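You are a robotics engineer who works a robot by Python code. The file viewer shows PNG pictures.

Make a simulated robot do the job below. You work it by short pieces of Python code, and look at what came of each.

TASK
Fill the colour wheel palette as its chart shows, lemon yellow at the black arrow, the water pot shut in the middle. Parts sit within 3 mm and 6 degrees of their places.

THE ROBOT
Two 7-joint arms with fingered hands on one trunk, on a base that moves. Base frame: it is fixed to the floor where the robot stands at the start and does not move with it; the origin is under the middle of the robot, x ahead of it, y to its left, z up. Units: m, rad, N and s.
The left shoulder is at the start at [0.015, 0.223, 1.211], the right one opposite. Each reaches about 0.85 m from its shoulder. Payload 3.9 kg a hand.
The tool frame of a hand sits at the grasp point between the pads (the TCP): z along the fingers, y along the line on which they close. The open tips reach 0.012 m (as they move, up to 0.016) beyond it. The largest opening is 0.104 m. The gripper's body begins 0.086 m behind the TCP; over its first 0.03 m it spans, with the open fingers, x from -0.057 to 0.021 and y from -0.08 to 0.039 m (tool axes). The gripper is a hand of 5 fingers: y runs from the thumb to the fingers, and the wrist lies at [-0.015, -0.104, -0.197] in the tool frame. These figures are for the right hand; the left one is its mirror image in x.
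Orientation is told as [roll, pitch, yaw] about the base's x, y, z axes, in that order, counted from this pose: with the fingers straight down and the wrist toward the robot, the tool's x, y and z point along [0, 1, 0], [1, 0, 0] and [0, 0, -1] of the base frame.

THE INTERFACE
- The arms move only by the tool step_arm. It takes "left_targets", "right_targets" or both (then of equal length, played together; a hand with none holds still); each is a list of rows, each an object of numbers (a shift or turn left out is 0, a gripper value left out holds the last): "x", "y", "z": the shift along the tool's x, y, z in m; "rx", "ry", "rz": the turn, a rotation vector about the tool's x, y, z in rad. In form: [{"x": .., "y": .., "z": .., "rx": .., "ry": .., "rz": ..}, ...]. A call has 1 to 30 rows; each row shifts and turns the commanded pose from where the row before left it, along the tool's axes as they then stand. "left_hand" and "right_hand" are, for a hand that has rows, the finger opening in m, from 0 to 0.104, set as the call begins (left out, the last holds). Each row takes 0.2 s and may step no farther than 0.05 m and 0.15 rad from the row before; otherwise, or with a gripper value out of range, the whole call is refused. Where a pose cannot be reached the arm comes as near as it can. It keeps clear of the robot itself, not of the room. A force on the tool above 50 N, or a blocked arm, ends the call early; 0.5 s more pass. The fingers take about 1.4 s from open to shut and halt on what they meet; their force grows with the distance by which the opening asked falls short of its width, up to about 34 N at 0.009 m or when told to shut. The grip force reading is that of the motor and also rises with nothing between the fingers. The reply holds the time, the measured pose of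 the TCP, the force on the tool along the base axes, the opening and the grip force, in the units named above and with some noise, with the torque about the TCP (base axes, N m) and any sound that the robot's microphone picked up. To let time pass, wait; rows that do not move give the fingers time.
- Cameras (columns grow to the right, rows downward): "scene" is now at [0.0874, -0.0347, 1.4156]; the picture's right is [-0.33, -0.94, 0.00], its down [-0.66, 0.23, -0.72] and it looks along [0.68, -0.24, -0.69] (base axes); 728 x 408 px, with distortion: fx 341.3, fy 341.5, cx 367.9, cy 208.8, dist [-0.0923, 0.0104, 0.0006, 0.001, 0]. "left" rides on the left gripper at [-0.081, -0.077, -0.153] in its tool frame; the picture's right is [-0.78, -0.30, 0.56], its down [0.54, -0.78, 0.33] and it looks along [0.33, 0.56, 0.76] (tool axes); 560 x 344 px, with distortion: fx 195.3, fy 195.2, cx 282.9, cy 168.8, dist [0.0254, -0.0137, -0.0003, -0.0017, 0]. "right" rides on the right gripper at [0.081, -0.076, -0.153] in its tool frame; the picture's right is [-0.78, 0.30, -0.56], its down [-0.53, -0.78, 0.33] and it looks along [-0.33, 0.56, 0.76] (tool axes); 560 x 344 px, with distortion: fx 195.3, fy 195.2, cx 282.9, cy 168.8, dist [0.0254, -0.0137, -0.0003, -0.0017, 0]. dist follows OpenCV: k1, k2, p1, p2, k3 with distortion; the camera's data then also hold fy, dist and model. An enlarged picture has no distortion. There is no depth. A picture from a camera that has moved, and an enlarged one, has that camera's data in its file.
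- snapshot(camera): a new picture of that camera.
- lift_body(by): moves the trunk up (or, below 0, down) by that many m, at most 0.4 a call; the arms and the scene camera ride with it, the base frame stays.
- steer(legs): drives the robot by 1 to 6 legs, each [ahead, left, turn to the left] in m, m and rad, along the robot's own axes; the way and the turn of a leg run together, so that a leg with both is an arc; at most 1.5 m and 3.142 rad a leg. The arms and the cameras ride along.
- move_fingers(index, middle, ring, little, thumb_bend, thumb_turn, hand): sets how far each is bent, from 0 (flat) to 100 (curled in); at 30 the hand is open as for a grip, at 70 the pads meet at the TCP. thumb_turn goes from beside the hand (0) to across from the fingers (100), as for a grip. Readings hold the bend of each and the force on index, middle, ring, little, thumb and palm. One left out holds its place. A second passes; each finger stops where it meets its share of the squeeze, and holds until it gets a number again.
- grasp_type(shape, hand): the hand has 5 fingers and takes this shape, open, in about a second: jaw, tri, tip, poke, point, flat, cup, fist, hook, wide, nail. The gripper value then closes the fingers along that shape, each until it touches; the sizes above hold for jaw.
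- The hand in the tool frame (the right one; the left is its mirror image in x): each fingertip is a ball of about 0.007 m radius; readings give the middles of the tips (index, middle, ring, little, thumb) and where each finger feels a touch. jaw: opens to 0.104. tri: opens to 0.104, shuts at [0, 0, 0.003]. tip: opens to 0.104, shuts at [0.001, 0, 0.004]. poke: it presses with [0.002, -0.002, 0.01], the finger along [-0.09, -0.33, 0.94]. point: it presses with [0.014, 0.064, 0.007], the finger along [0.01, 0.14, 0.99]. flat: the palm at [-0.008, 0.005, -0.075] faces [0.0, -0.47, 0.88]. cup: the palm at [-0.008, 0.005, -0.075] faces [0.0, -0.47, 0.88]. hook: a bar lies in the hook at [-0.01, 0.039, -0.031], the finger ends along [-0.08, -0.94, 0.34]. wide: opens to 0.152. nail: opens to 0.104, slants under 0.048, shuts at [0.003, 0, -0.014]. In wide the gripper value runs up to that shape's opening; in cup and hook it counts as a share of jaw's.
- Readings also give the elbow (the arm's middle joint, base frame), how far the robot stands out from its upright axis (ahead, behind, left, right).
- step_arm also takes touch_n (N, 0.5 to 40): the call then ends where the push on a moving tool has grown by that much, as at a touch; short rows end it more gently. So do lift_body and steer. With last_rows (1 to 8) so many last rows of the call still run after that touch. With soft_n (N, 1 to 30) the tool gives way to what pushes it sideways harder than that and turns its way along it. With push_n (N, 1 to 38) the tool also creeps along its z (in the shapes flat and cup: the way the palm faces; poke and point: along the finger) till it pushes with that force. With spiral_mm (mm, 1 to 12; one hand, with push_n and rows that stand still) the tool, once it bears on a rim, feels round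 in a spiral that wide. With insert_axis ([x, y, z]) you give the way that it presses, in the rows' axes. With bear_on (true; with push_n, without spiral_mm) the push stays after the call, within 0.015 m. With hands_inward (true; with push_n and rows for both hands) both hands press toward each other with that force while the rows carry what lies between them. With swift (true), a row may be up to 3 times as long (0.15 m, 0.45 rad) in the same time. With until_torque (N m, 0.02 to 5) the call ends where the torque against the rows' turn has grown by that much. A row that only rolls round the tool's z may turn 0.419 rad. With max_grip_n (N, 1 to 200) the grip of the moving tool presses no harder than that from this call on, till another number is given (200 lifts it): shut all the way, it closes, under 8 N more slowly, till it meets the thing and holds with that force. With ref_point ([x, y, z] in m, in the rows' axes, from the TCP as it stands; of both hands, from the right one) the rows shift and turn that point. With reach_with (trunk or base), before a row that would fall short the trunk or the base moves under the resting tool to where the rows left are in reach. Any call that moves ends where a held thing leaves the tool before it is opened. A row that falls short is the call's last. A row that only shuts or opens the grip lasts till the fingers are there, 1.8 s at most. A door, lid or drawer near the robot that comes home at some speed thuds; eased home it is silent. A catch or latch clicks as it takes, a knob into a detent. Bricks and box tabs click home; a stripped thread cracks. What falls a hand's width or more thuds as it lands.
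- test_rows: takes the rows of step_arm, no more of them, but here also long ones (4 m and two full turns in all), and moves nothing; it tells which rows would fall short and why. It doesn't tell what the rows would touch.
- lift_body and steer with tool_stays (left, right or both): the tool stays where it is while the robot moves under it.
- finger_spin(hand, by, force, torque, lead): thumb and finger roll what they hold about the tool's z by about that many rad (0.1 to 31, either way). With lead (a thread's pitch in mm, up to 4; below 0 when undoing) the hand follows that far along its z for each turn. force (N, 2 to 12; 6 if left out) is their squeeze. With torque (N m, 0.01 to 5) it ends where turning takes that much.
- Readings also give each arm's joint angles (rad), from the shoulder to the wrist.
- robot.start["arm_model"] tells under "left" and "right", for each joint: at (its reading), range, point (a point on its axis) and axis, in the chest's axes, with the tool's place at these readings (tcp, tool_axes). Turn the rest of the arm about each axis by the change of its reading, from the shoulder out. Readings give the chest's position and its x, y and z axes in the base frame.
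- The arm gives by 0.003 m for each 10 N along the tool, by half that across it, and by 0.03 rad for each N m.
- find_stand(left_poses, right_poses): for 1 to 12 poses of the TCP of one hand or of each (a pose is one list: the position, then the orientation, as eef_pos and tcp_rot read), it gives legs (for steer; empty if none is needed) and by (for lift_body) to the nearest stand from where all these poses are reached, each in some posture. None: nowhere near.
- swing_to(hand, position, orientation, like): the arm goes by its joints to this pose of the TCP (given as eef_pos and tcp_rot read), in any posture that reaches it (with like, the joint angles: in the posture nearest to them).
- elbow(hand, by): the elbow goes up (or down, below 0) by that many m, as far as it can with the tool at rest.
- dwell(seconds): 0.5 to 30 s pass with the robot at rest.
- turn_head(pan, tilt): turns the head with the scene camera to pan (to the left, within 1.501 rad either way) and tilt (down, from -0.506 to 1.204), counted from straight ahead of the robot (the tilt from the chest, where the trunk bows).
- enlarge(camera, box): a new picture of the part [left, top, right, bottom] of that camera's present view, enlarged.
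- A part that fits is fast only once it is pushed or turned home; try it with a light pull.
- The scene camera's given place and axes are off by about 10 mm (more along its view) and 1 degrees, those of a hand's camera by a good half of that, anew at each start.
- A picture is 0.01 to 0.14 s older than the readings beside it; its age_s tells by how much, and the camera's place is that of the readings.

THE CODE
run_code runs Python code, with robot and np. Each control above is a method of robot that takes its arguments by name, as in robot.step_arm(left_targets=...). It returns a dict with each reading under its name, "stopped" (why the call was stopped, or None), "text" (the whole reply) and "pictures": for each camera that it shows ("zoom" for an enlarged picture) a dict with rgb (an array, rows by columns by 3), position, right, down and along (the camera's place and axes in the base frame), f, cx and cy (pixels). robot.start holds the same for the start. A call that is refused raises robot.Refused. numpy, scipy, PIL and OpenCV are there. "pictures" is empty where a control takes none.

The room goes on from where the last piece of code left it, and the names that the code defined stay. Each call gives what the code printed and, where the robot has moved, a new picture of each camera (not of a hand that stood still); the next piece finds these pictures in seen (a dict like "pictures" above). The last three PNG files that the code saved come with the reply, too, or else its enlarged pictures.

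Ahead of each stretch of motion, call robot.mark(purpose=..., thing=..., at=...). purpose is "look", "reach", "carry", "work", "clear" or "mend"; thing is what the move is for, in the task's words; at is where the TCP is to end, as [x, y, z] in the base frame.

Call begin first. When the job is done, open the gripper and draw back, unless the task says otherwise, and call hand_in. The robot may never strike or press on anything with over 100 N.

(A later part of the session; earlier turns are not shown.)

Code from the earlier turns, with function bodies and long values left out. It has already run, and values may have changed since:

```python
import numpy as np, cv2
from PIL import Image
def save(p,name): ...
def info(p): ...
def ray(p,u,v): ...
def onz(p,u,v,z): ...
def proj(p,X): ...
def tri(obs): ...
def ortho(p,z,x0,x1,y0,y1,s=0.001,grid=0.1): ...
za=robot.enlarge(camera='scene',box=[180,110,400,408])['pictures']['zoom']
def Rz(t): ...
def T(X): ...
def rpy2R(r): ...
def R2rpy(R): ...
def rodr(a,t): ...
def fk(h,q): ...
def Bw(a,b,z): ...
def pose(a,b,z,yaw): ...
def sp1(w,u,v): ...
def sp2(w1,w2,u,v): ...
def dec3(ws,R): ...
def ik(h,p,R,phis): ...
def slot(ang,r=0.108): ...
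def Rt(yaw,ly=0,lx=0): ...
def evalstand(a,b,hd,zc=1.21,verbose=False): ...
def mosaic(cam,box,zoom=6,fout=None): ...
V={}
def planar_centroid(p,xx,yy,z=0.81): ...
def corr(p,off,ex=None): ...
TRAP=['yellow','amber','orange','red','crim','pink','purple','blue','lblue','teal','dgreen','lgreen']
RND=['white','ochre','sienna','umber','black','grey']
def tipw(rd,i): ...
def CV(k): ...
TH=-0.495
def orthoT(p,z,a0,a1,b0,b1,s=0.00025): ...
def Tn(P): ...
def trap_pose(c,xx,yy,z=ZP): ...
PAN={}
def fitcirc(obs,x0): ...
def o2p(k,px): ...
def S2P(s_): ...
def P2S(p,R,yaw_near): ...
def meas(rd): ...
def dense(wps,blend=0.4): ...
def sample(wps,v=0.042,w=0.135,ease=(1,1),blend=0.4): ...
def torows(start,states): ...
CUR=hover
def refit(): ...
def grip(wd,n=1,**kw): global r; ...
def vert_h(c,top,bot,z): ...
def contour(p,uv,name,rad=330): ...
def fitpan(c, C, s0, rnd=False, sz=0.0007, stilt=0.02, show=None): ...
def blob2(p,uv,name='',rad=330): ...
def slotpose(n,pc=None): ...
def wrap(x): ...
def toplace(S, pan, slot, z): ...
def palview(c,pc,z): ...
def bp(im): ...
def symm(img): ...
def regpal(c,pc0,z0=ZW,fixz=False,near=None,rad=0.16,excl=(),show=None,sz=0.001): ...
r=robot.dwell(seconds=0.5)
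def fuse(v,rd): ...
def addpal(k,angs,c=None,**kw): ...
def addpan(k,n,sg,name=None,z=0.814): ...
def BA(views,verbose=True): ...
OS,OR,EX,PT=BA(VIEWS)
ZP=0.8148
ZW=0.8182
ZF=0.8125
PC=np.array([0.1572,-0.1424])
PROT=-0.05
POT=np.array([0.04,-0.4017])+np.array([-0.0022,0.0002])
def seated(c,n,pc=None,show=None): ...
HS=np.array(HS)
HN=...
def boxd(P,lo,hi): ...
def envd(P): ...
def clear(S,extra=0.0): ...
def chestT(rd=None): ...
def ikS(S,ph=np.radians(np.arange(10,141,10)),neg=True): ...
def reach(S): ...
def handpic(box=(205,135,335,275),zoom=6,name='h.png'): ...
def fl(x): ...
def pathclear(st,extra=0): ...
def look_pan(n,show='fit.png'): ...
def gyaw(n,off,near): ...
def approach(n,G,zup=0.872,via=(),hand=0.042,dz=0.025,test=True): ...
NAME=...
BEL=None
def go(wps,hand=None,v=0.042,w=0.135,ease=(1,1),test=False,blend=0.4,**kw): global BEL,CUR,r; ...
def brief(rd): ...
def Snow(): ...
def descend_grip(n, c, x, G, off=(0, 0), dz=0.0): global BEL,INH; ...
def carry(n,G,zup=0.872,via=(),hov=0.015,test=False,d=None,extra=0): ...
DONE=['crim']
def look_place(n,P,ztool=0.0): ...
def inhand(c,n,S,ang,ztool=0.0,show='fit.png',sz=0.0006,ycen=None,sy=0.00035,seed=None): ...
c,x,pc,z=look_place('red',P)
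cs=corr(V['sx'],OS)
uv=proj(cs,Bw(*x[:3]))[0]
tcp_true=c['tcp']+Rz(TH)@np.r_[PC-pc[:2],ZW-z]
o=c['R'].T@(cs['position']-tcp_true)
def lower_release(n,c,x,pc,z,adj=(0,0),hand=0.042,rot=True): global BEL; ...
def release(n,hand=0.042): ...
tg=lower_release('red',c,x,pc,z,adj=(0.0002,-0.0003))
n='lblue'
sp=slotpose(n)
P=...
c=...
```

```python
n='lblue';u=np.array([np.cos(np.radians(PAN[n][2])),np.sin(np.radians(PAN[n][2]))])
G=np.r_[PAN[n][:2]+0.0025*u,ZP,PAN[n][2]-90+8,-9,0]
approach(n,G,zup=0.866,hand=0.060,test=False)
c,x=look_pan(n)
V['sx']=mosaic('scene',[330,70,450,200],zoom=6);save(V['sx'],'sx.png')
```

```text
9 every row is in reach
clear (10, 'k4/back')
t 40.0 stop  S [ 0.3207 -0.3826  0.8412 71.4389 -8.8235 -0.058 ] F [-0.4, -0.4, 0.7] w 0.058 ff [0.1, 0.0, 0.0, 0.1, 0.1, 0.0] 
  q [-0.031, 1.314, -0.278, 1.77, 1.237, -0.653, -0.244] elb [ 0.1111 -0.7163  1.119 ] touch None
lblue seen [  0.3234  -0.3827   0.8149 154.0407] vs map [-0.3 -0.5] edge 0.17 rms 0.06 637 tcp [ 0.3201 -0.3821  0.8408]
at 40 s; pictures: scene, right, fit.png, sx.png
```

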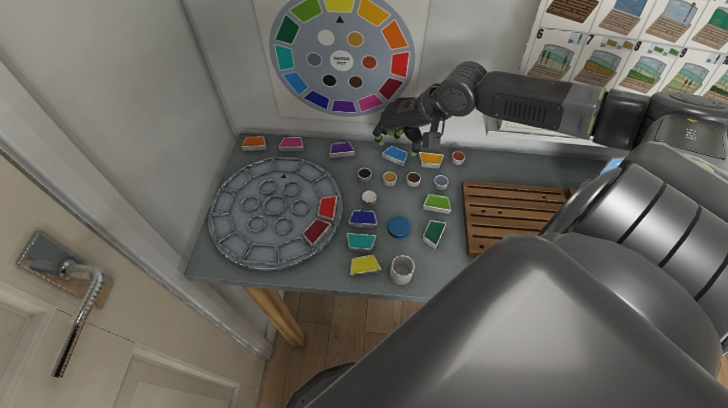

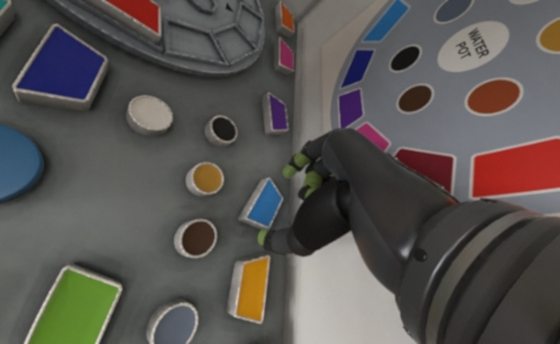

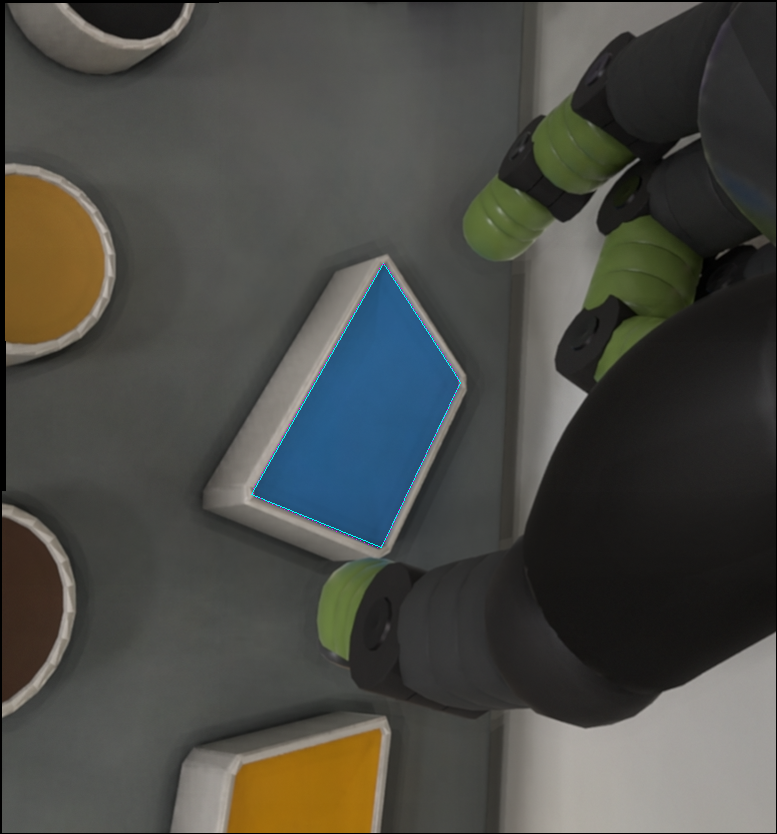

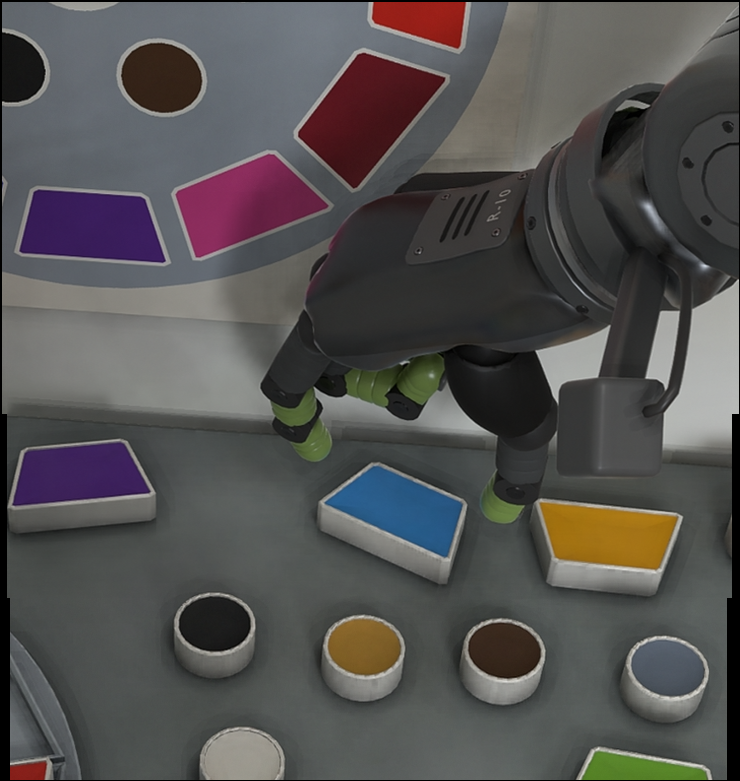

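```python
G=descend_grip(n,c,x,G)
c=handpic();x=inhand(c,n,None,PAN[n][2],0.0);print(r['right_fingertips'],T(c['tcp']),G)
P=carry(n,G,zup=0.868,test=True,extra=0.006)
```

```text
t 41.8 stop  S [ 0.3204 -0.3814  0.8157 71.8401 -8.709  -0.058 ] F [0.1, 0.5, -0.3] w 0.058 ff [0.0, 0.0, 0.0, 0.1, 0.0, 0.0] 
  q [-0.009, 1.248, -0.314, 1.714, 1.22, -0.639, -0.304] elb [ 0.1049 -0.7103  1.1003] touch None
t 43.1 stop  S [ 0.3205 -0.3814  0.8158 71.8401 -8.7662 -0.058 ] F [-1.2, -0.9, -1.3] w 0.0466 ff [5.1, 0.0, 0.0, 0.0, 5.4, 0.1] 
  q [-0.009, 1.248, -0.314, 1.714, 1.22, -0.637, -0.304] elb [ 0.1049 -0.7103  1.1003] touch [[0.0013, 0.0249, 0.0034], None, None, None, [0.0008, -0.0251, 0.003]]
pan [  0.3234  -0.3834   0.814  155.5643] tilt [-0.008 -0.006] edge 0.11 rms 0.05 550 in tool mm [-3.1 -0.7  1.8] ycen -0.5 k 1.4
[[0.0005, 0.0298, 0.0043], [-0.0093, -0.0023, -0.0535], [-0.0249, -0.0073, -0.0618], [-0.0359, -0.0077, -0.0671], [-0.0005, -0.0316, 0.0033]] [ 0.3205 -0.3817  0.8154] [ 0.3215 -0.3811  0.8148 72.0407 -9.      0.    ]
14 every row is in reach
clear (10, 'k4/back') place [ 0.1021 -0.0467  0.8265 37.95   -9.      0.    ] (np.float64(0.012473065208049791), 'cam/left', np.float64(0.022351429333296702))
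at 43 s; pictures: scene, right, h.png, fit.png
```

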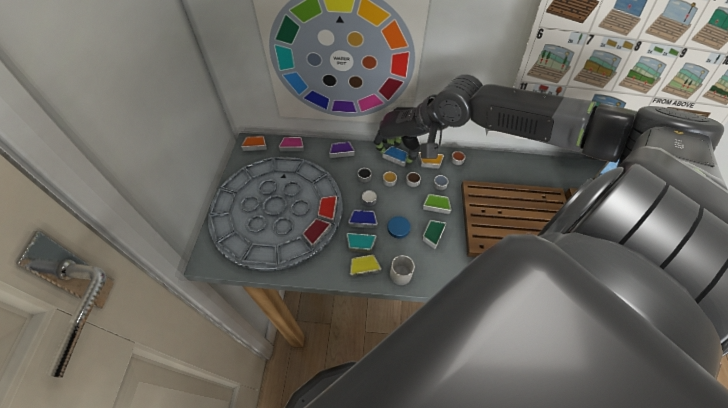

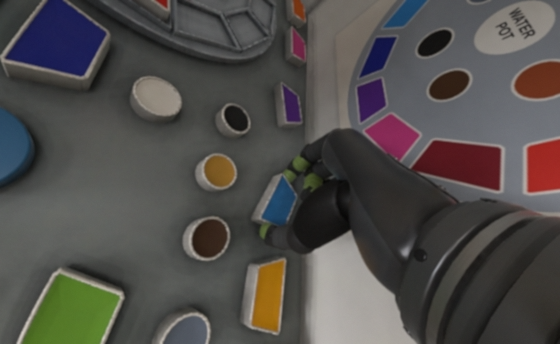

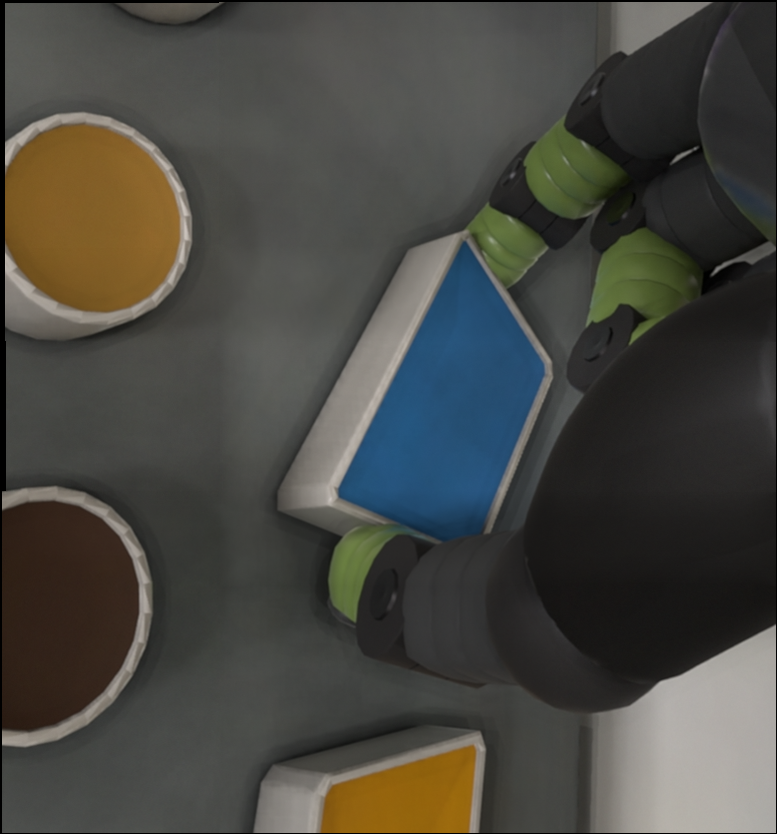

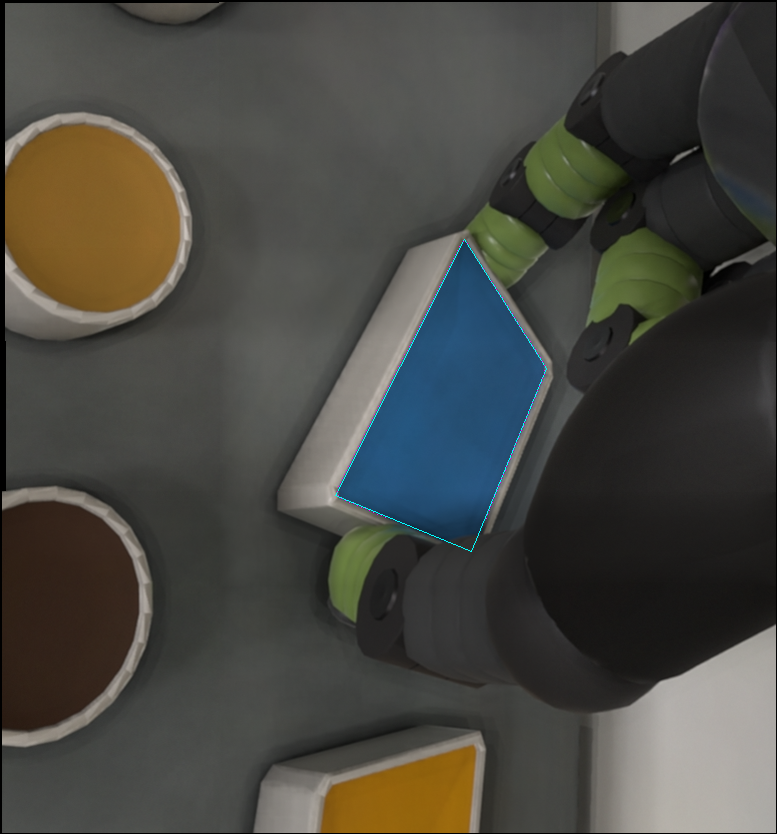

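```python
XL=x.copy();TL=T(c['tcp'])
V['sd']=mosaic('scene',[0,20,300,400],zoom=3);save(V['sd'],'sd.png')
V['ld']=mosaic('left',[220,0,360,120],zoom=6);save(V['ld'],'ld.png')
Image.fromarray(V['h0']['rgb'][:700,200:700]).resize((1000,1400)).save('hd.png')
```

```text
at 43 s; pictures: sd.png, ld.png, hd.png
```

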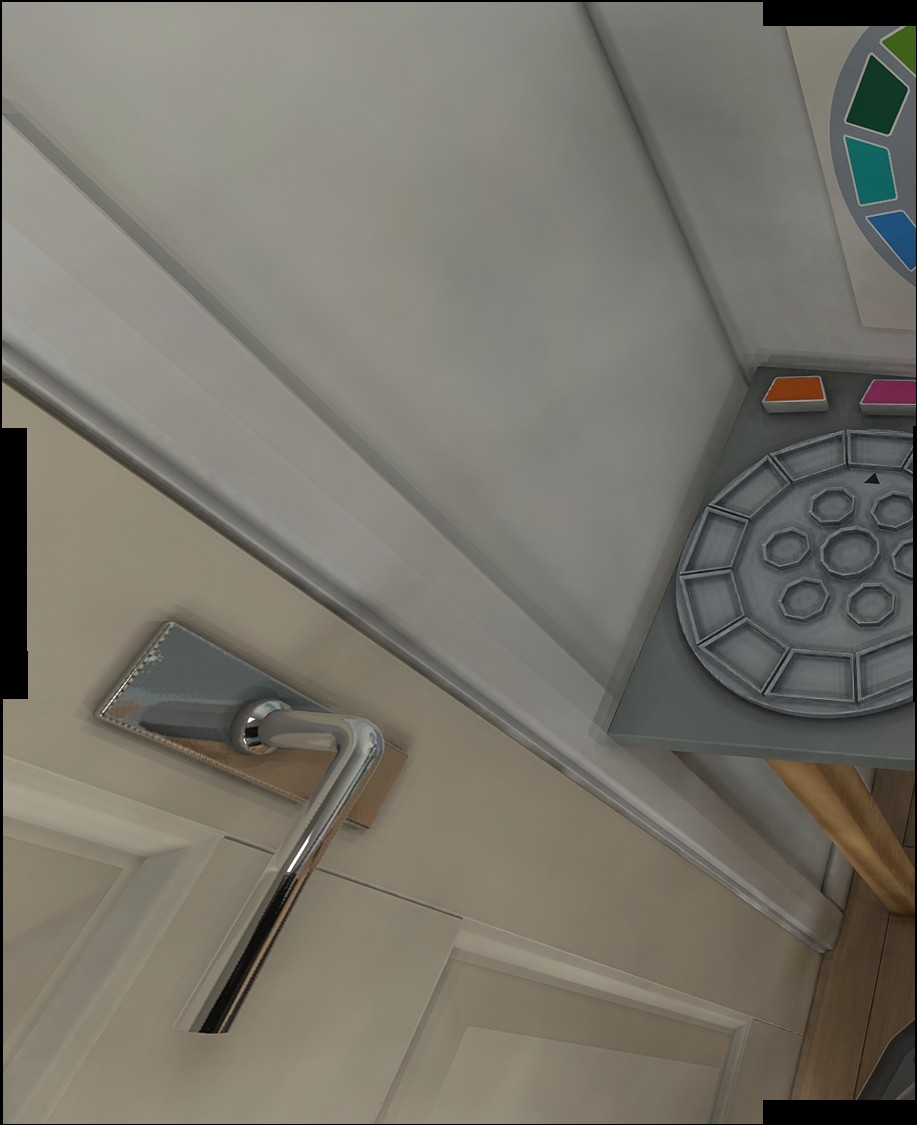

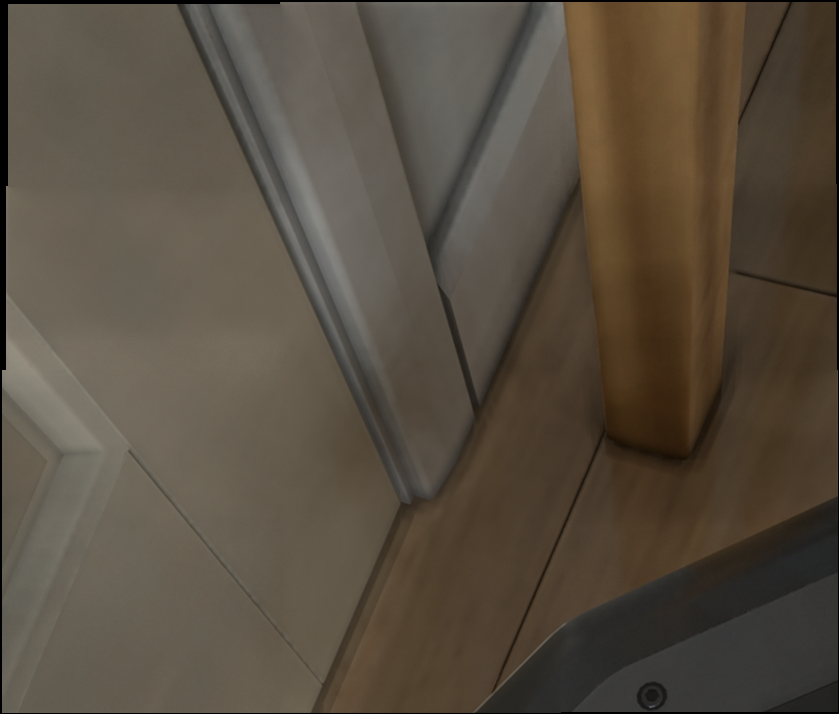

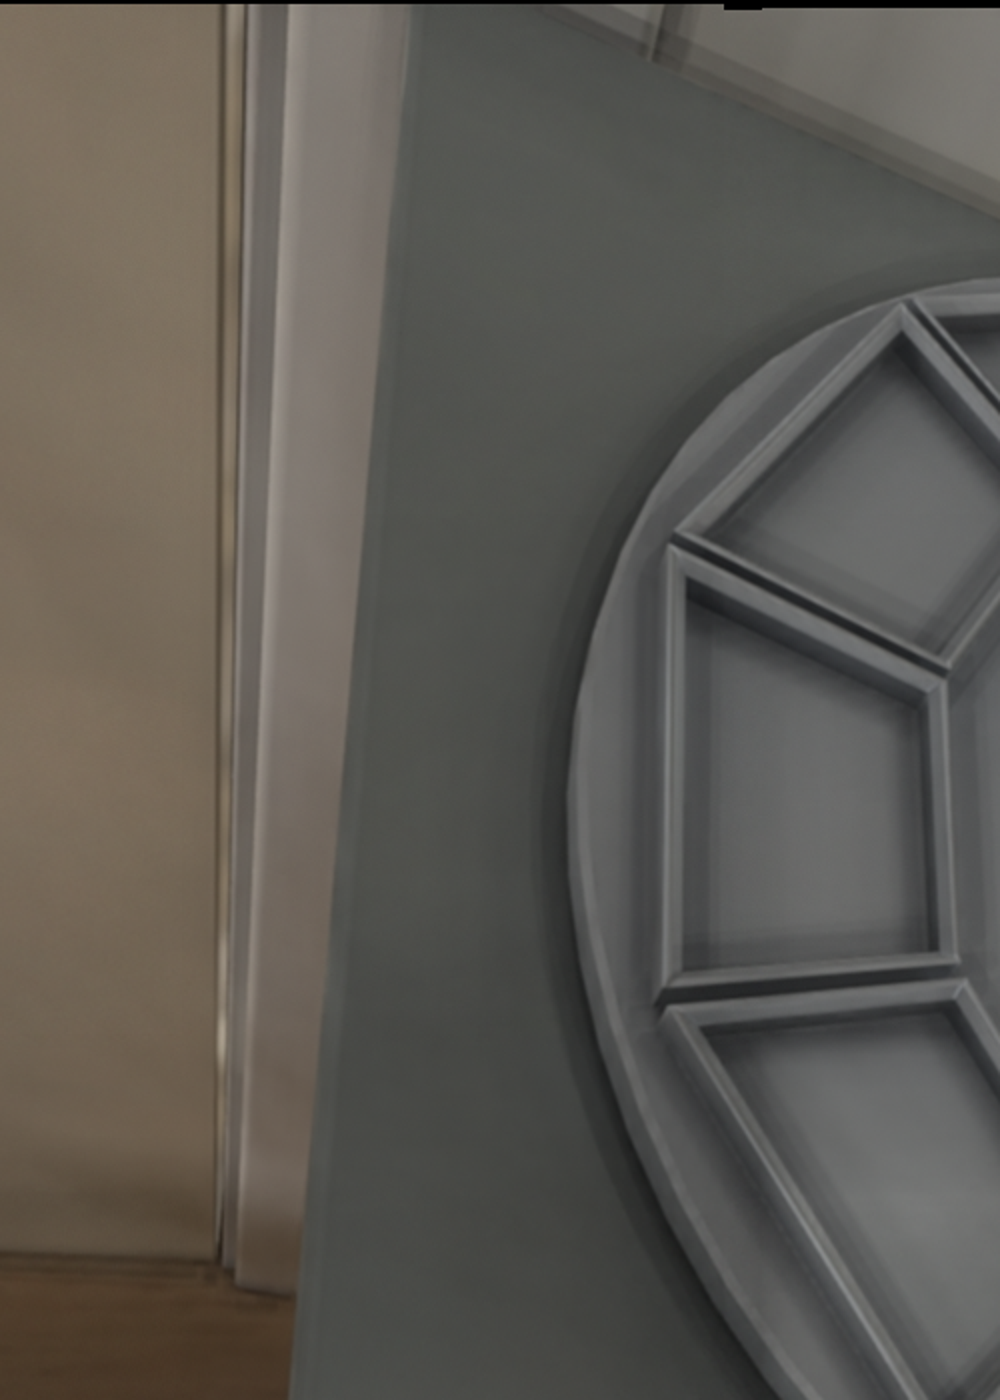

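```python
cs=corr(V['sd'],OS);ch=CV('h0');cl=V['ld']
print('scene floor',[T(onz(cs,*q,0)) for q in [(845,915),(832,950),(823,951),(803,1033)]])
print('left floor',[T(onz(cl,*q,0)) for q in [(476,420),(432,497),(403,503),(322,683),(478,408),(580,180)]])
print('h0 floor',[T(onz(ch,200+u/2,v/2,0)) for u,v in [(238,1285),(295,1295),(218,1258)]])
def vline(obs):
    A=[];bb=[]
    for c_,q in obs:
        dd=ray(c_,*q);nn=np.array([-dd[1],dd[0]]);nn/=np.linalg.norm(nn);A.append(nn);bb.append(nn@c_['position'][:2])
    xy=np.linalg.lstsq(np.array(A),np.array(bb),rcond=None)[0];return T([*xy,0]),(np.array(A)@xy-bb).round(4)
print('frame far edge',vline([(cs,(3,116)),(cs,(605,695)),(cs,(845,915)),(ch,(200+655/2,3)),(ch,(200+650/2,30)),(CV('r1'),(170,3)),(CV('r1'),(211,68))]))
print('corner',vline([(cs,(587,3)),(cs,(748,383)),(CV('r1'),(931,13)),(CV('r1'),(890,118)),(CV('s0'),(264,3)),(CV('s0'),(280,160)),(CV('r0'),(492,3)),(CV('r0'),(470,60))]))
cz=corr(za,OS)
for nm,a,b in (('knee',(368,740),(301,94)),('tip',(200,1030),(263,157))): 
    X,e=tri([(cs,*a),(cz,*b)]);print(nm,T(X),e)
```

```text
scene floor [array([0.0296, 0.0112, 0.    ]), array([-0.0202,  0.0189,  0.    ]), array([-0.0226,  0.0319,  0.    ]), array([-0.1301,  0.0334,  0.    ])]
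left floor [array([0.0194, 0.009 , 0.    ]), array([-0.0269,  0.0147, -0.    ]), array([-0.0347,  0.0288,  0.    ]), array([-0.1411,  0.0307,  0.    ]), array([0.0258, 0.0107, 0.    ]), array([0.1573, 0.0088, 0.    ])]
h0 floor [array([-0.0174,  0.0188,  0.    ]), array([0.0081, 0.0142, 0.    ]), array([-0.0272,  0.0335,  0.    ])]
frame far edge (array([0.0313, 0.0158, 0.    ]), array([ 0.0011, -0.0027,  0.0011, -0.    ,  0.0011, -0.0015,  0.0008]))
corner (array([0.384 , 0.0248, 0.    ]), array([-0.    , -0.0015, -0.0024,  0.0004,  0.0013, -0.003 ,  0.0003,  0.0046]))
knee [-0.0919 -0.0262  1.0203] [0.0008 0.0008]
tip [-0.2062 -0.0255  1.0175] [0.0011 0.0011]
at 43 s; pictures: none, as the robot has not moved
```

```python
def intool(c_,P,R):
    q=dict(c_);q['position']=R.T@(c_['position']-P)
    for k in ('right','down','along'): q[k]=R.T@c_[k]
    return q
a=intool(corr(V['s2h'],OS),V['r2']['tcp'],V['r2']['R']);b=intool(corr(V['sx'],OS),*S2P([0.3204,-0.3816,0.8405,71.44,-8.82,0]))
X,e=tri([(a,124,292),(b,611,427)]);print(X,e,'size',150/a['f']*np.linalg.norm(X-a['position']),106/b['f']*np.linalg.norm(X-b['position']))
def seg(P,A,B):
    A,B=np.array(A),np.array(B);t=np.clip((P-A)@(B-A)/((B-A)@(B-A)),0,1);return np.linalg.norm(P-A-t[:,None]*(B-A),axis=1)
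def envd(P):
    return np.stack([0.381-P[:,0],0.025-P[:,1],boxd(P,[0.273,-1.2,0.935],[0.39,-0.542,0.95]),np.where(P[:,2]>0.95,np.hypot(np.maximum(0.276+(P[:,2]-0.95)*0.36-P[:,0],0)*0.94,np.maximum(P[:,1]+0.562,0)),1),
      np.minimum(boxd(P,[0.005,0.011,0],[0.033,0.05,2]),boxd(P,[-0.023,0.016,0],[0.033,0.05,2])),np.minimum(seg(P,[-0.092,0.03,1.02],[-0.092,-0.026,1.02]),seg(P,[-0.21,-0.026,1.02],[-0.092,-0.026,1.02]))-0.011,
      np.hypot(np.maximum(np.hypot(P[:,0]-POT[0],P[:,1]-POT[1])-0.0205,0),np.maximum(P[:,2]-POTZ,0))],1)
POTZ=0.843
def clear(S,extra=0.0,dy=0.0):
    H=HS.copy();H[:3,1]+=(extra+dy)*np.array([1,.75,.5]);H[10:13,1]-=(extra-dy)*np.array([1,.8,.5])
    P=S[:3]+H[:,:3]@Rt(*S[3:6]).T;D=envd(P)-H[:,3:4];i,j=np.unravel_index(D.argmin(),D.shape)
    return round(float(D.min()),4),HN[i]+'/'+['back','left','shelf','card','frame','handle','pot'][j]
HS[-1]=np.r_[X,0.022]
PAN[n]=np.r_[BEL[:2]+XL[:2]-TL[:2],XL[3]];P=toplace(G,PAN[n],slotpose(n),0.828)
for ly in (-9,-6,-4):
    P[4]=ly;print(P,clear(P,0.008),clear(P+np.array([0,0,0.04,0,0,0]),0.008),P[:3]+Rt(*P[3:])@X)
```

```text
[ 0.0862 -0.0857 -0.1727] [0.0001 0.0001] size 0.03498821501139647 0.029681058762382705
[ 0.1019 -0.0458  0.828  36.4264 -9.      0.    ] (0.0029, 'cam/frame') (0.0029, 'cam/frame') [-0.0336 -0.0065  0.9851]
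[ 0.1019 -0.0458  0.828  36.4264 -6.      0.    ] (0.0077, 'cam/frame') (0.0077, 'cam/frame') [-0.0287 -0.0132  0.9907]
[ 0.1019 -0.0458  0.828  36.4264 -4.      0.    ] (0.0119, 'cam/frame') (0.0119, 'cam/frame') [-0.0252 -0.0178  0.9943]
at 43 s; pictures: none, as the robot has not moved
```

```python
def pathclear(st,extra=0,dy=0):
    return min([clear(s_,extra,dy) for s_ in st])
P[4]=-5;P[2]=0.828
up=G.copy();up[2]=0.868;up[0]-=0.006;ov=P.copy();ov[2]=0.868;ov[1]-=0.008;hv=P.copy();hv[2]+=0.015;hv[1]-=0.001
st=go([up,ov,hv],test=True);print(pathclear(st,0.006),clear(hv,0.006))
robot.mark(purpose='carry',thing=NAME[n],at=fl(Bw(*P[:3])));go([up,ov,hv])
c,x,pc,z=look_place(n,P,ztool=0.001)
```

```text
14 every row is in reach
(0.0107, 'cam/frame') (0.0107, 'cam/frame')
t 47.0 stop  S [ 0.0993 -0.0472  0.8408 36.7057 -5.2139 -0.2301] F [-1.0, 0.4, -0.5] w 0.0462 ff [5.0, 0.1, 0.1, 0.0, 5.4, 0.0] 
  q [0.581, 0.143, -0.808, 1.677, -0.061, -1.635, 0.869] elb [ 0.0355 -0.3946  0.9431] touch [[0.0006, 0.0257, 0.0035], None, None, None, [-0.0001, -0.0264, 0.0028]]
palette [ 0.1559 -0.1424 -0.0447] 0.8182 0.736 25368
pan [  0.101   -0.0507   0.8391 121.1858] tilt [ 0.001 -0.049] edge 0.13 rms 0.05 447 in tool mm [-3.1 -0.9  1.8] ycen -0.8 k 0.6
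offset mm [1.  1.8] deg -1.23
at 47 s; pictures: scene, right, h.png, fit.png
```

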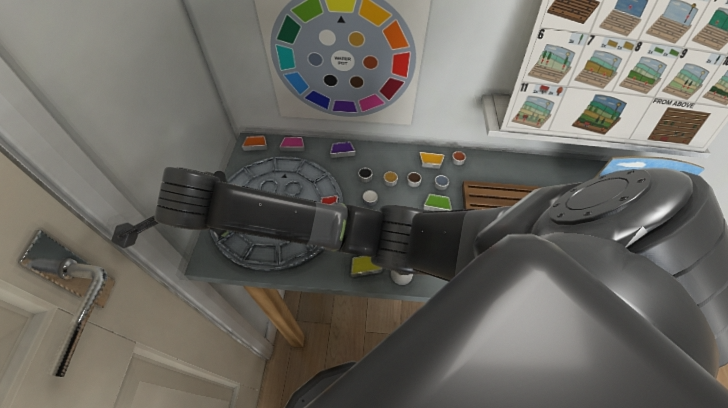

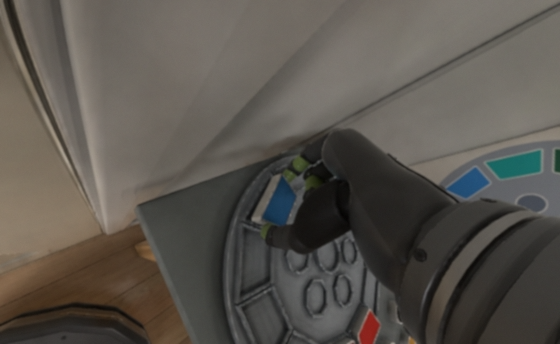

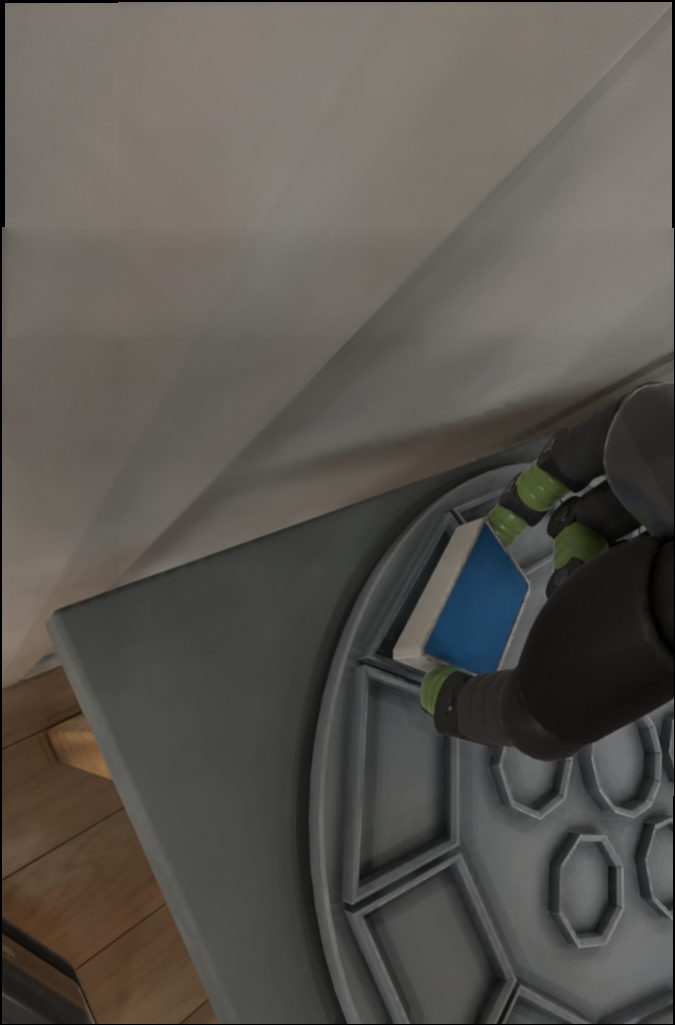

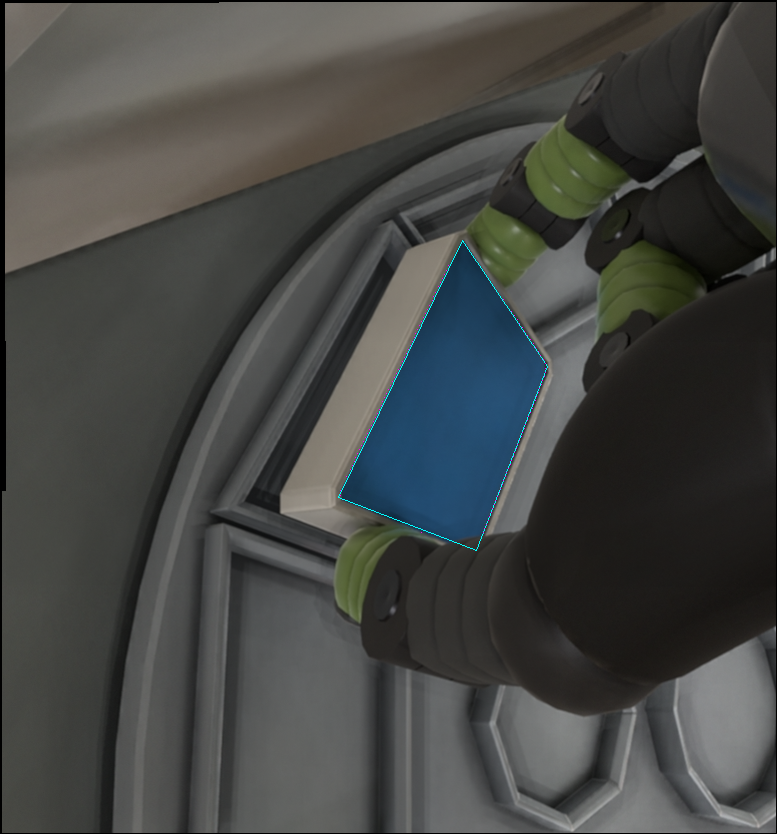

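```python
tg=lower_release(n,c,x,pc,z,adj=(0.0003,-0.0005))
if P2S(*meas(r),CUR[3])[2]-tg[2]<0.0042: release(n,hand=0.058)
```

```text
t 48.8 stop stopped in row 5 (right hand): the force on the tool changed by as muc S [ 0.1017 -0.0465  0.8299 35.7307 -5.4431 -0.2302] F [-0.8, 0.8, 0.4] w 0.0461 ff [6.0, 0.0, 0.0, 0.0, 5.6, 0.0] 
  q [0.572, 0.14, -0.81, 1.646, -0.077, -1.611, 0.887] elb [ 0.0303 -0.3945  0.9385] touch [[0.0012, 0.0265, 0.0055], None, None, None, [0.0002, -0.0259, 0.0026]]
short of seat mm 1.6
t 50.4 stop  S [ 0.1019 -0.0465  0.8295 35.731  -5.3858 -0.2302] F [0.6, -1.2, 1.0] w 0.0576 ff [0.0, 0.0, 0.1, 0.1, 0.0, 0.0] 
  q [0.571, 0.14, -0.81, 1.646, -0.077, -1.611, 0.887] elb [ 0.0294 -0.395   0.9411] touch None
palette [ 0.1558 -0.142  -0.0527] 0.8181 0.671 21567
lblue radial/tang mm [-0.4  0.3] deg 0.2 z 0.8266 tilt [-0.004  0.   ] edge 0.11 rms 0.05 615
at 50 s; pictures: scene, right, h.png
```

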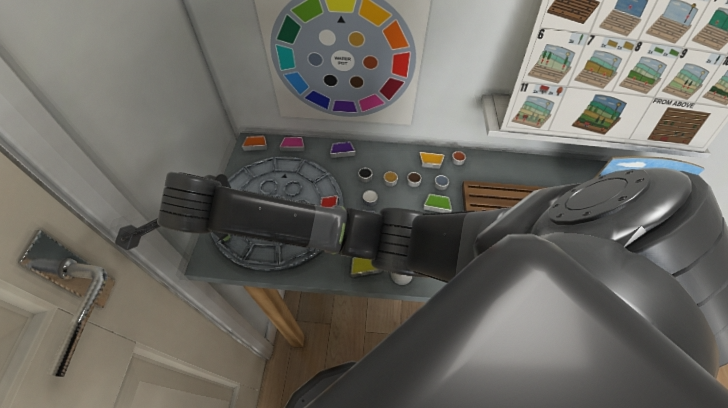

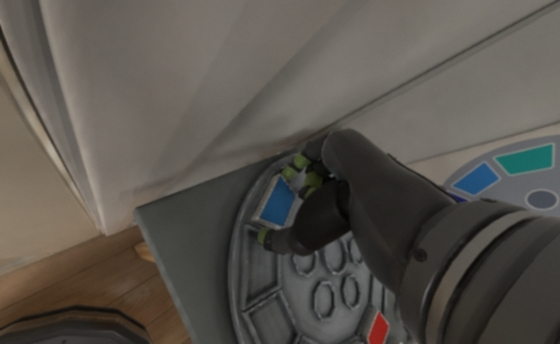

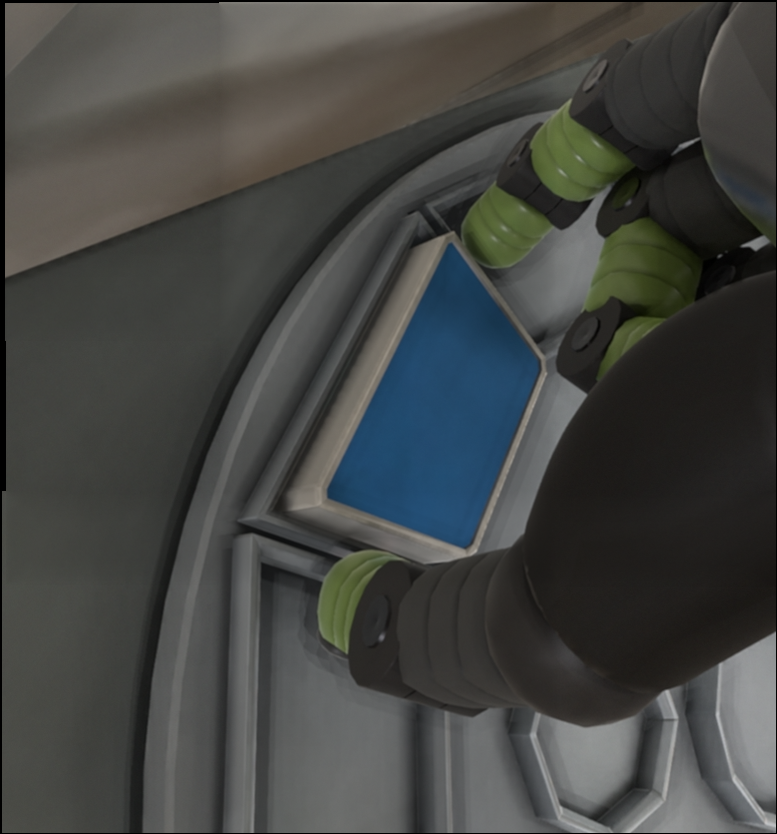

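```python
def approach(n,G,zup=0.868,via=(),hand=0.042,dz=0.025,test=False,upshift=(0,0),ovshift=(0,0),extra=0,dy=0,minclear=0.003):
    S=Snow();up=S.copy();up[2]=max(zup,S[2]);up[:2]+=upshift;ov=G.copy();ov[2]=zup;ov[:2]+=ovshift;hv=G.copy();hv[2]+=dz
    wps=[up]+list(via)+[ov,hv]
    st=go(wps,test=True);pcl=pathclear(st,extra,dy);print('clear',pcl,'at grasp',clear(G,extra,dy),'reach',round(reach(G),2))
    if test: return
    assert pcl[0]>minclear and LASTTEST.startswith('every')
    robot.mark(purpose='reach',thing=NAME[n],at=fl(Bw(*G[:3])));go(wps,hand=hand)
def go(wps,hand=None,v=0.042,w=0.135,ease=(1,1),test=False,blend=0.4,**kw):
    global r,CUR,BEL,LASTTEST
    m=meas(r)
    if BEL is not None: m=(Bw(*BEL),m[1])
    s0=P2S(*m,CUR[3]);st=sample([s0]+list(wps),v,w,ease,blend);rows=torows(m,st)
    if test:
        LASTTEST=robot.test_rows(right_targets=rows[:30])['text'];print(len(rows),LASTTEST.split('\n')[0] if LASTTEST.startswith('every') else LASTTEST);return st
    assert len(rows)<=30,len(rows)
    if hand is not None: kw['right_hand']=hand
    r=robot.step_arm(right_targets=rows,**kw);CUR=np.array(wps[-1],float);BEL=CUR[:3].copy();Sm=P2S(*meas(r),CUR[3])
    if r['stopped']: BEL[2]=Sm[2]
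    if np.linalg.norm(BEL-Sm[:3])>0.006: print('!! far from belief',BEL,Sm[:3]);BEL=Sm[:3].copy()
    brief(r);return st
n='teal'
G=np.r_[PAN[n][0]+0.0005,PAN[n][1]+0.005,ZP,PAN[n][2],0,0]
approach(n,G,hand=0.037,upshift=(0,-0.004),test=True)
```

```text
10 every row is in reach
clear (0.0094, 'cam/frame') at grasp (0.0517, 'p4/pot') reach 0.18
at 50 s; pictures: scene
```

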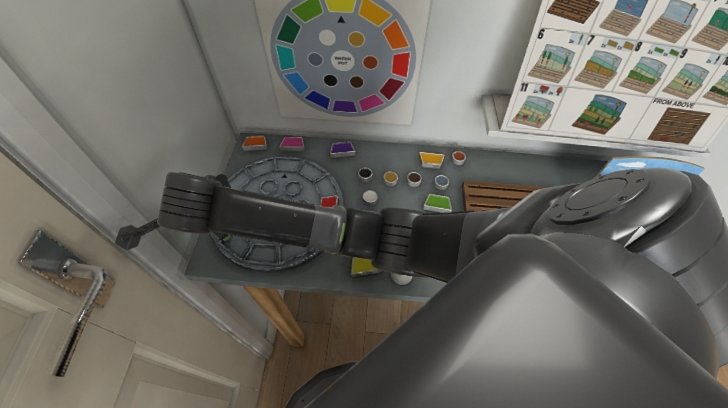

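```python
def descend_grip(n,c,x,G,hand=None,close=True):
    global BEL
    t=T(c['tcp']);BEL=np.r_[t[:2]-(x[:2]-PAN[n][:2]),(t[2]+BEL[2])/2]
    G=G.copy()
    if n in TRAP: G[3]+=wrap(x[3]-PAN[n][2]);PAN[n][2]=x[3]
    a1=G.copy();a1[2]=G[2]+0.016
    go([a1,G],v=0.008,touch_n=3,hand=hand)
    if r['stopped']: print('STOPPED');return None
    if close: grip(0.0,max_grip_n=6)
    return G
def held(n,G,ztool=0.0,**kw):
    # look at the pan in the closed fingers and note its place against the believed TCP
    c=handpic(name=None);x=inhand(c,n,None,PAN[n][2],ztool,**kw);t=T(c['tcp'])
    PAN[n]=np.r_[BEL[:2]+x[:2]-t[:2],x[3]];return t[2]-x[2]
approach(n,G,hand=None,upshift=(0,-0.004),extra=0.005)
c,x=look_pan(n)
uv=proj(c,Bw(*PAN['yellow'][:2],ZP))[0];print(uv)
```

```text
10 every row is in reach
clear (0.0094, 'cam/frame') at grasp (0.0517, 'p4/pot') reach 0.18
t 53.5 stop  S [ 0.0903 -0.3185  0.8407 -0.229  -0.0573  0.2292] F [0.2, 0.0, 0.5] w 0.0576 ff [0.0, 0.0, 0.0, 0.0, 0.1, 0.1] 
  q [-0.141, 0.314, -0.37, 2.398, -0.391, -1.88, 1.066] elb [-0.0764 -0.5908  0.8982] touch None
teal seen [ 0.0937 -0.3224  0.8149 -0.2329] vs map [0.7 0.1] edge 0.27 rms 0.05 637 tcp [ 0.0904 -0.3173  0.8406]
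[365.1287 690.0042]
at 54 s; pictures: scene, right, fit.png
```

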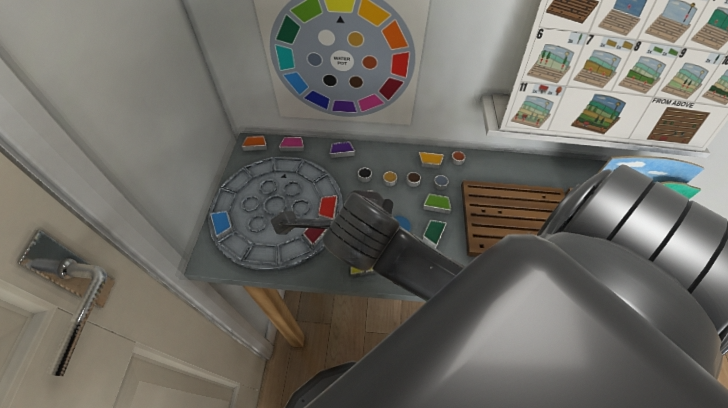

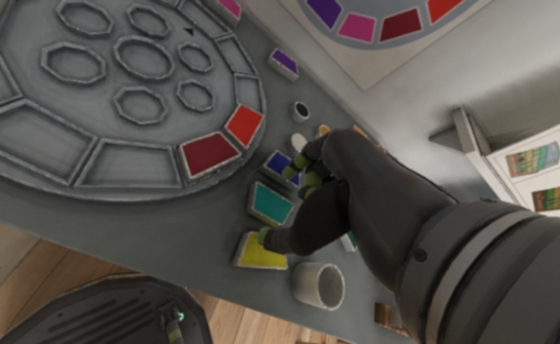

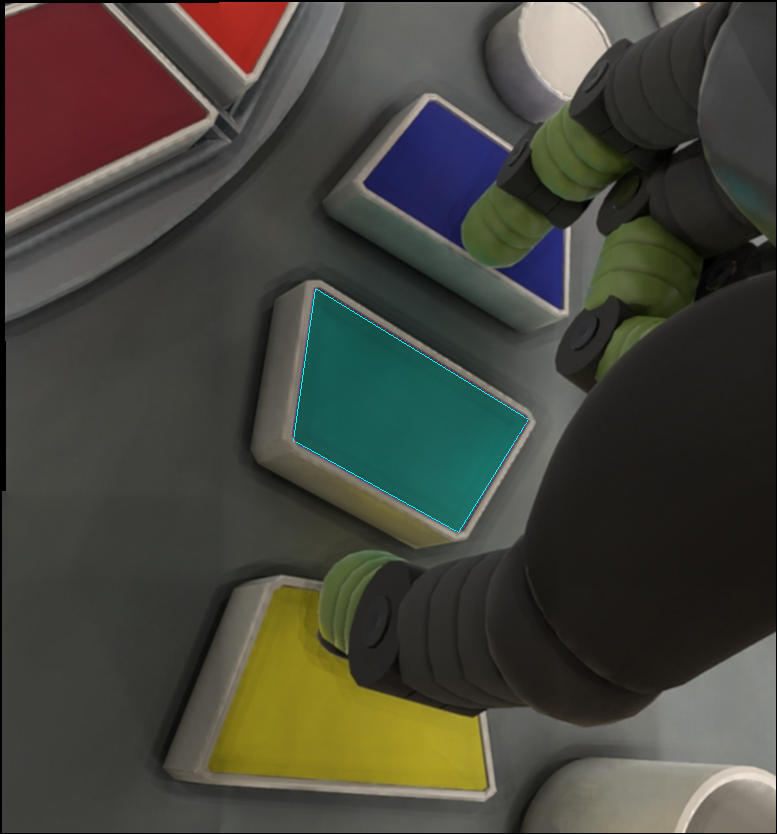

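```python
G=descend_grip(n,c,x,G,hand=0.037)
if G is not None:
    zt=held(n,G);P=carry(n,G,zup=0.866,test=True)
```

```text
t 55.2 stop  S [ 0.0951 -0.3169  0.815  -0.229  -0.0573  0.2292] F [-0.3, 0.7, -0.4] w 0.0372 ff [0.0, 0.0, 0.0, 0.0, 0.1, 0.0] 
  q [-0.18, 0.319, -0.363, 2.33, -0.393, -1.782, 1.105] elb [-0.0839 -0.599   0.9026] touch None
t 56.2 stop  S [ 0.0949 -0.3169  0.8151 -0.229  -0.0573  0.2292] F [0.7, 1.3, 0.1] w 0.0303 ff [4.3, 0.0, 0.0, 0.0, 4.5, 0.0] 
  q [-0.18, 0.319, -0.365, 2.332, -0.393, -1.784, 1.105] elb [-0.0839 -0.599   0.9026] touch [[0.0005, 0.0162, 0.0039], None, None, None, [0.0003, -0.0156, 0.0036]]
pan [ 0.0939 -0.3214  0.8162 -0.175 ] tilt [ 0.025 -0.007] edge 0.16 rms 0.05 297 in tool mm [-4.7 -0.3 -1.2] ycen -0.5 k -1.2
16 every row is in reach
clear (0.0102, 'pip/left') place [ 0.1526 -0.0342  0.8265 89.8922  0.      0.    ] (0.0102, 'pip/left')
at 56 s; pictures: scene, right, fit.png
```

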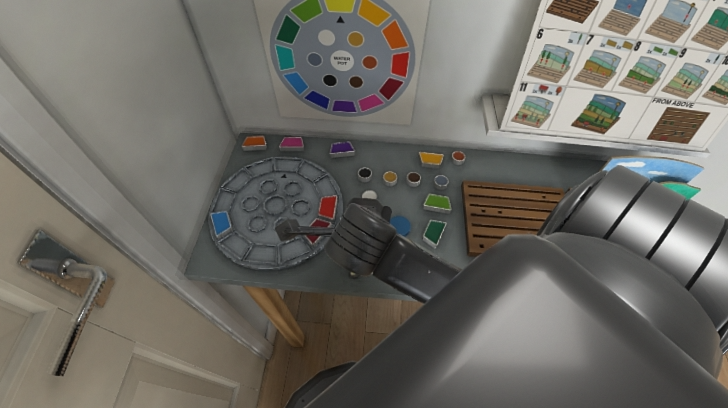

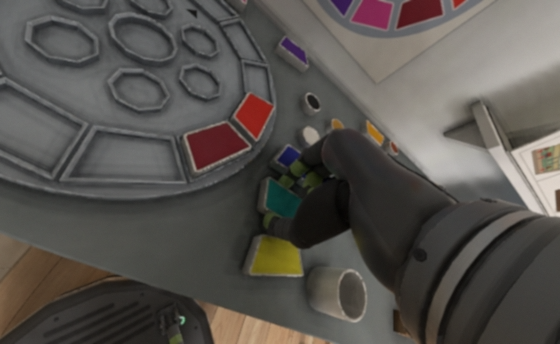

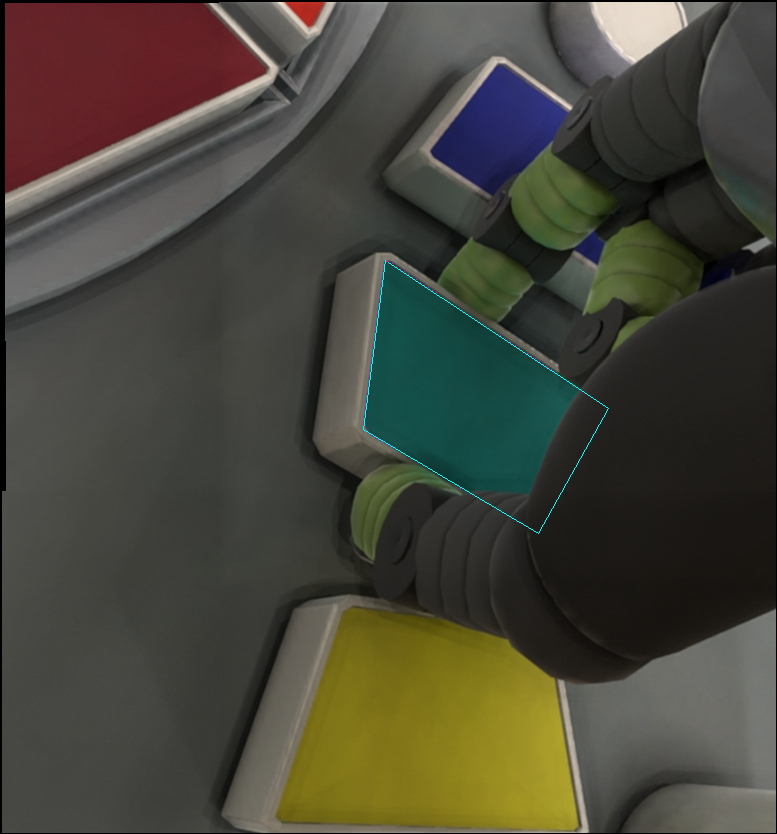

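```python
def carry(n,G,zup=0.868,via=(),hov=0.015,test=False,d=None,extra=0,dy=0,upshift=(0,0),ovshift=(0,0),minclear=0.003,zt=0.0):
    sp=slotpose(n);zs=ZF+0.014+zt+0.0005
    P=toplace(G,PAN[n],sp,zs) if d is None else np.r_[sp[:2]+Rz(np.radians(d))[:2,:2]@(G[:2]-PAN[n][:2]),zs,G[3]+d,G[4:6]]
    if n in TRAP and d is None and not -100<P[3]<262: P[3]-=360*np.sign(P[3]-90)
    up=G.copy();up[2]=zup;up[:2]+=upshift;ov=P.copy();ov[2]=max(zup,P[2]+hov+0.02);ov[:2]+=ovshift;hv=P.copy();hv[2]+=hov
    wps=[up]+list(via)+[ov,hv];st=go(wps,test=True);pcl=pathclear(st,extra,dy);print('clear',pcl,'place',P,clear(P,extra,dy))
    if test: return P
    assert pcl[0]>minclear and LASTTEST.startswith('every')
    robot.mark(purpose='carry',thing=NAME[n],at=fl(Bw(*P[:3])));go(wps);return P
def look_place(n,P,ztool=0.0,**kw):
    c=handpic(name=None);cw=handpic((120,0,420,344),3,name='h.png')
    pc,z,q,N=regpal(cw,np.r_[PC,PROT],z0=ZW,excl=DONE+[n]);print('palette',pc,round(z,4),q,N)
    x=inhand(c,n,None,slotpose(n)[2],ztool,**kw);sp=slotpose(n,pc);print('offset mm',((sp[:2]-x[:2])*1e3).round(1),'deg',round(wrap(sp[2]-x[3]),2))
    return c,x,pc,z
P=carry(n,G,zup=0.866,ovshift=(0,-0.006),zt=zt)
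c,x,pc,z=look_place(n,P,ztool=zt)
```

```text
16 every row is in reach
clear (0.0102, 'pip/left') place [ 0.1526 -0.0342  0.8258 89.8922  0.      0.    ] (0.0102, 'pip/left')
t 60.1 stop  S [ 0.155  -0.0355  0.842  89.4965 -0.2292  0.1146] F [0.3, 0.2, 0.0] w 0.03 ff [5.3, 0.0, 0.0, 0.1, 5.3, 0.1] 
  q [0.656, 0.286, -0.562, 1.463, 0.724, -1.25, -0.262] elb [ 0.0812 -0.4178  0.9669] touch [[0.0004, 0.0167, 0.0038], None, None, None, [-0.0005, -0.0161, 0.0018]]
palette [ 0.1566 -0.1441  0.0706] 0.8182 0.868 31627
pan [ 0.1619 -0.0355  0.8428 89.8876] tilt [0.029 0.013] edge 0.05 rms 0.04 305 in tool mm [-5.8 -0.4 -0.7] ycen -0.3 k 0.5
offset mm [-5.4 -0.8] deg 0.18
at 60 s; pictures: scene, right, h.png, fit.png
```

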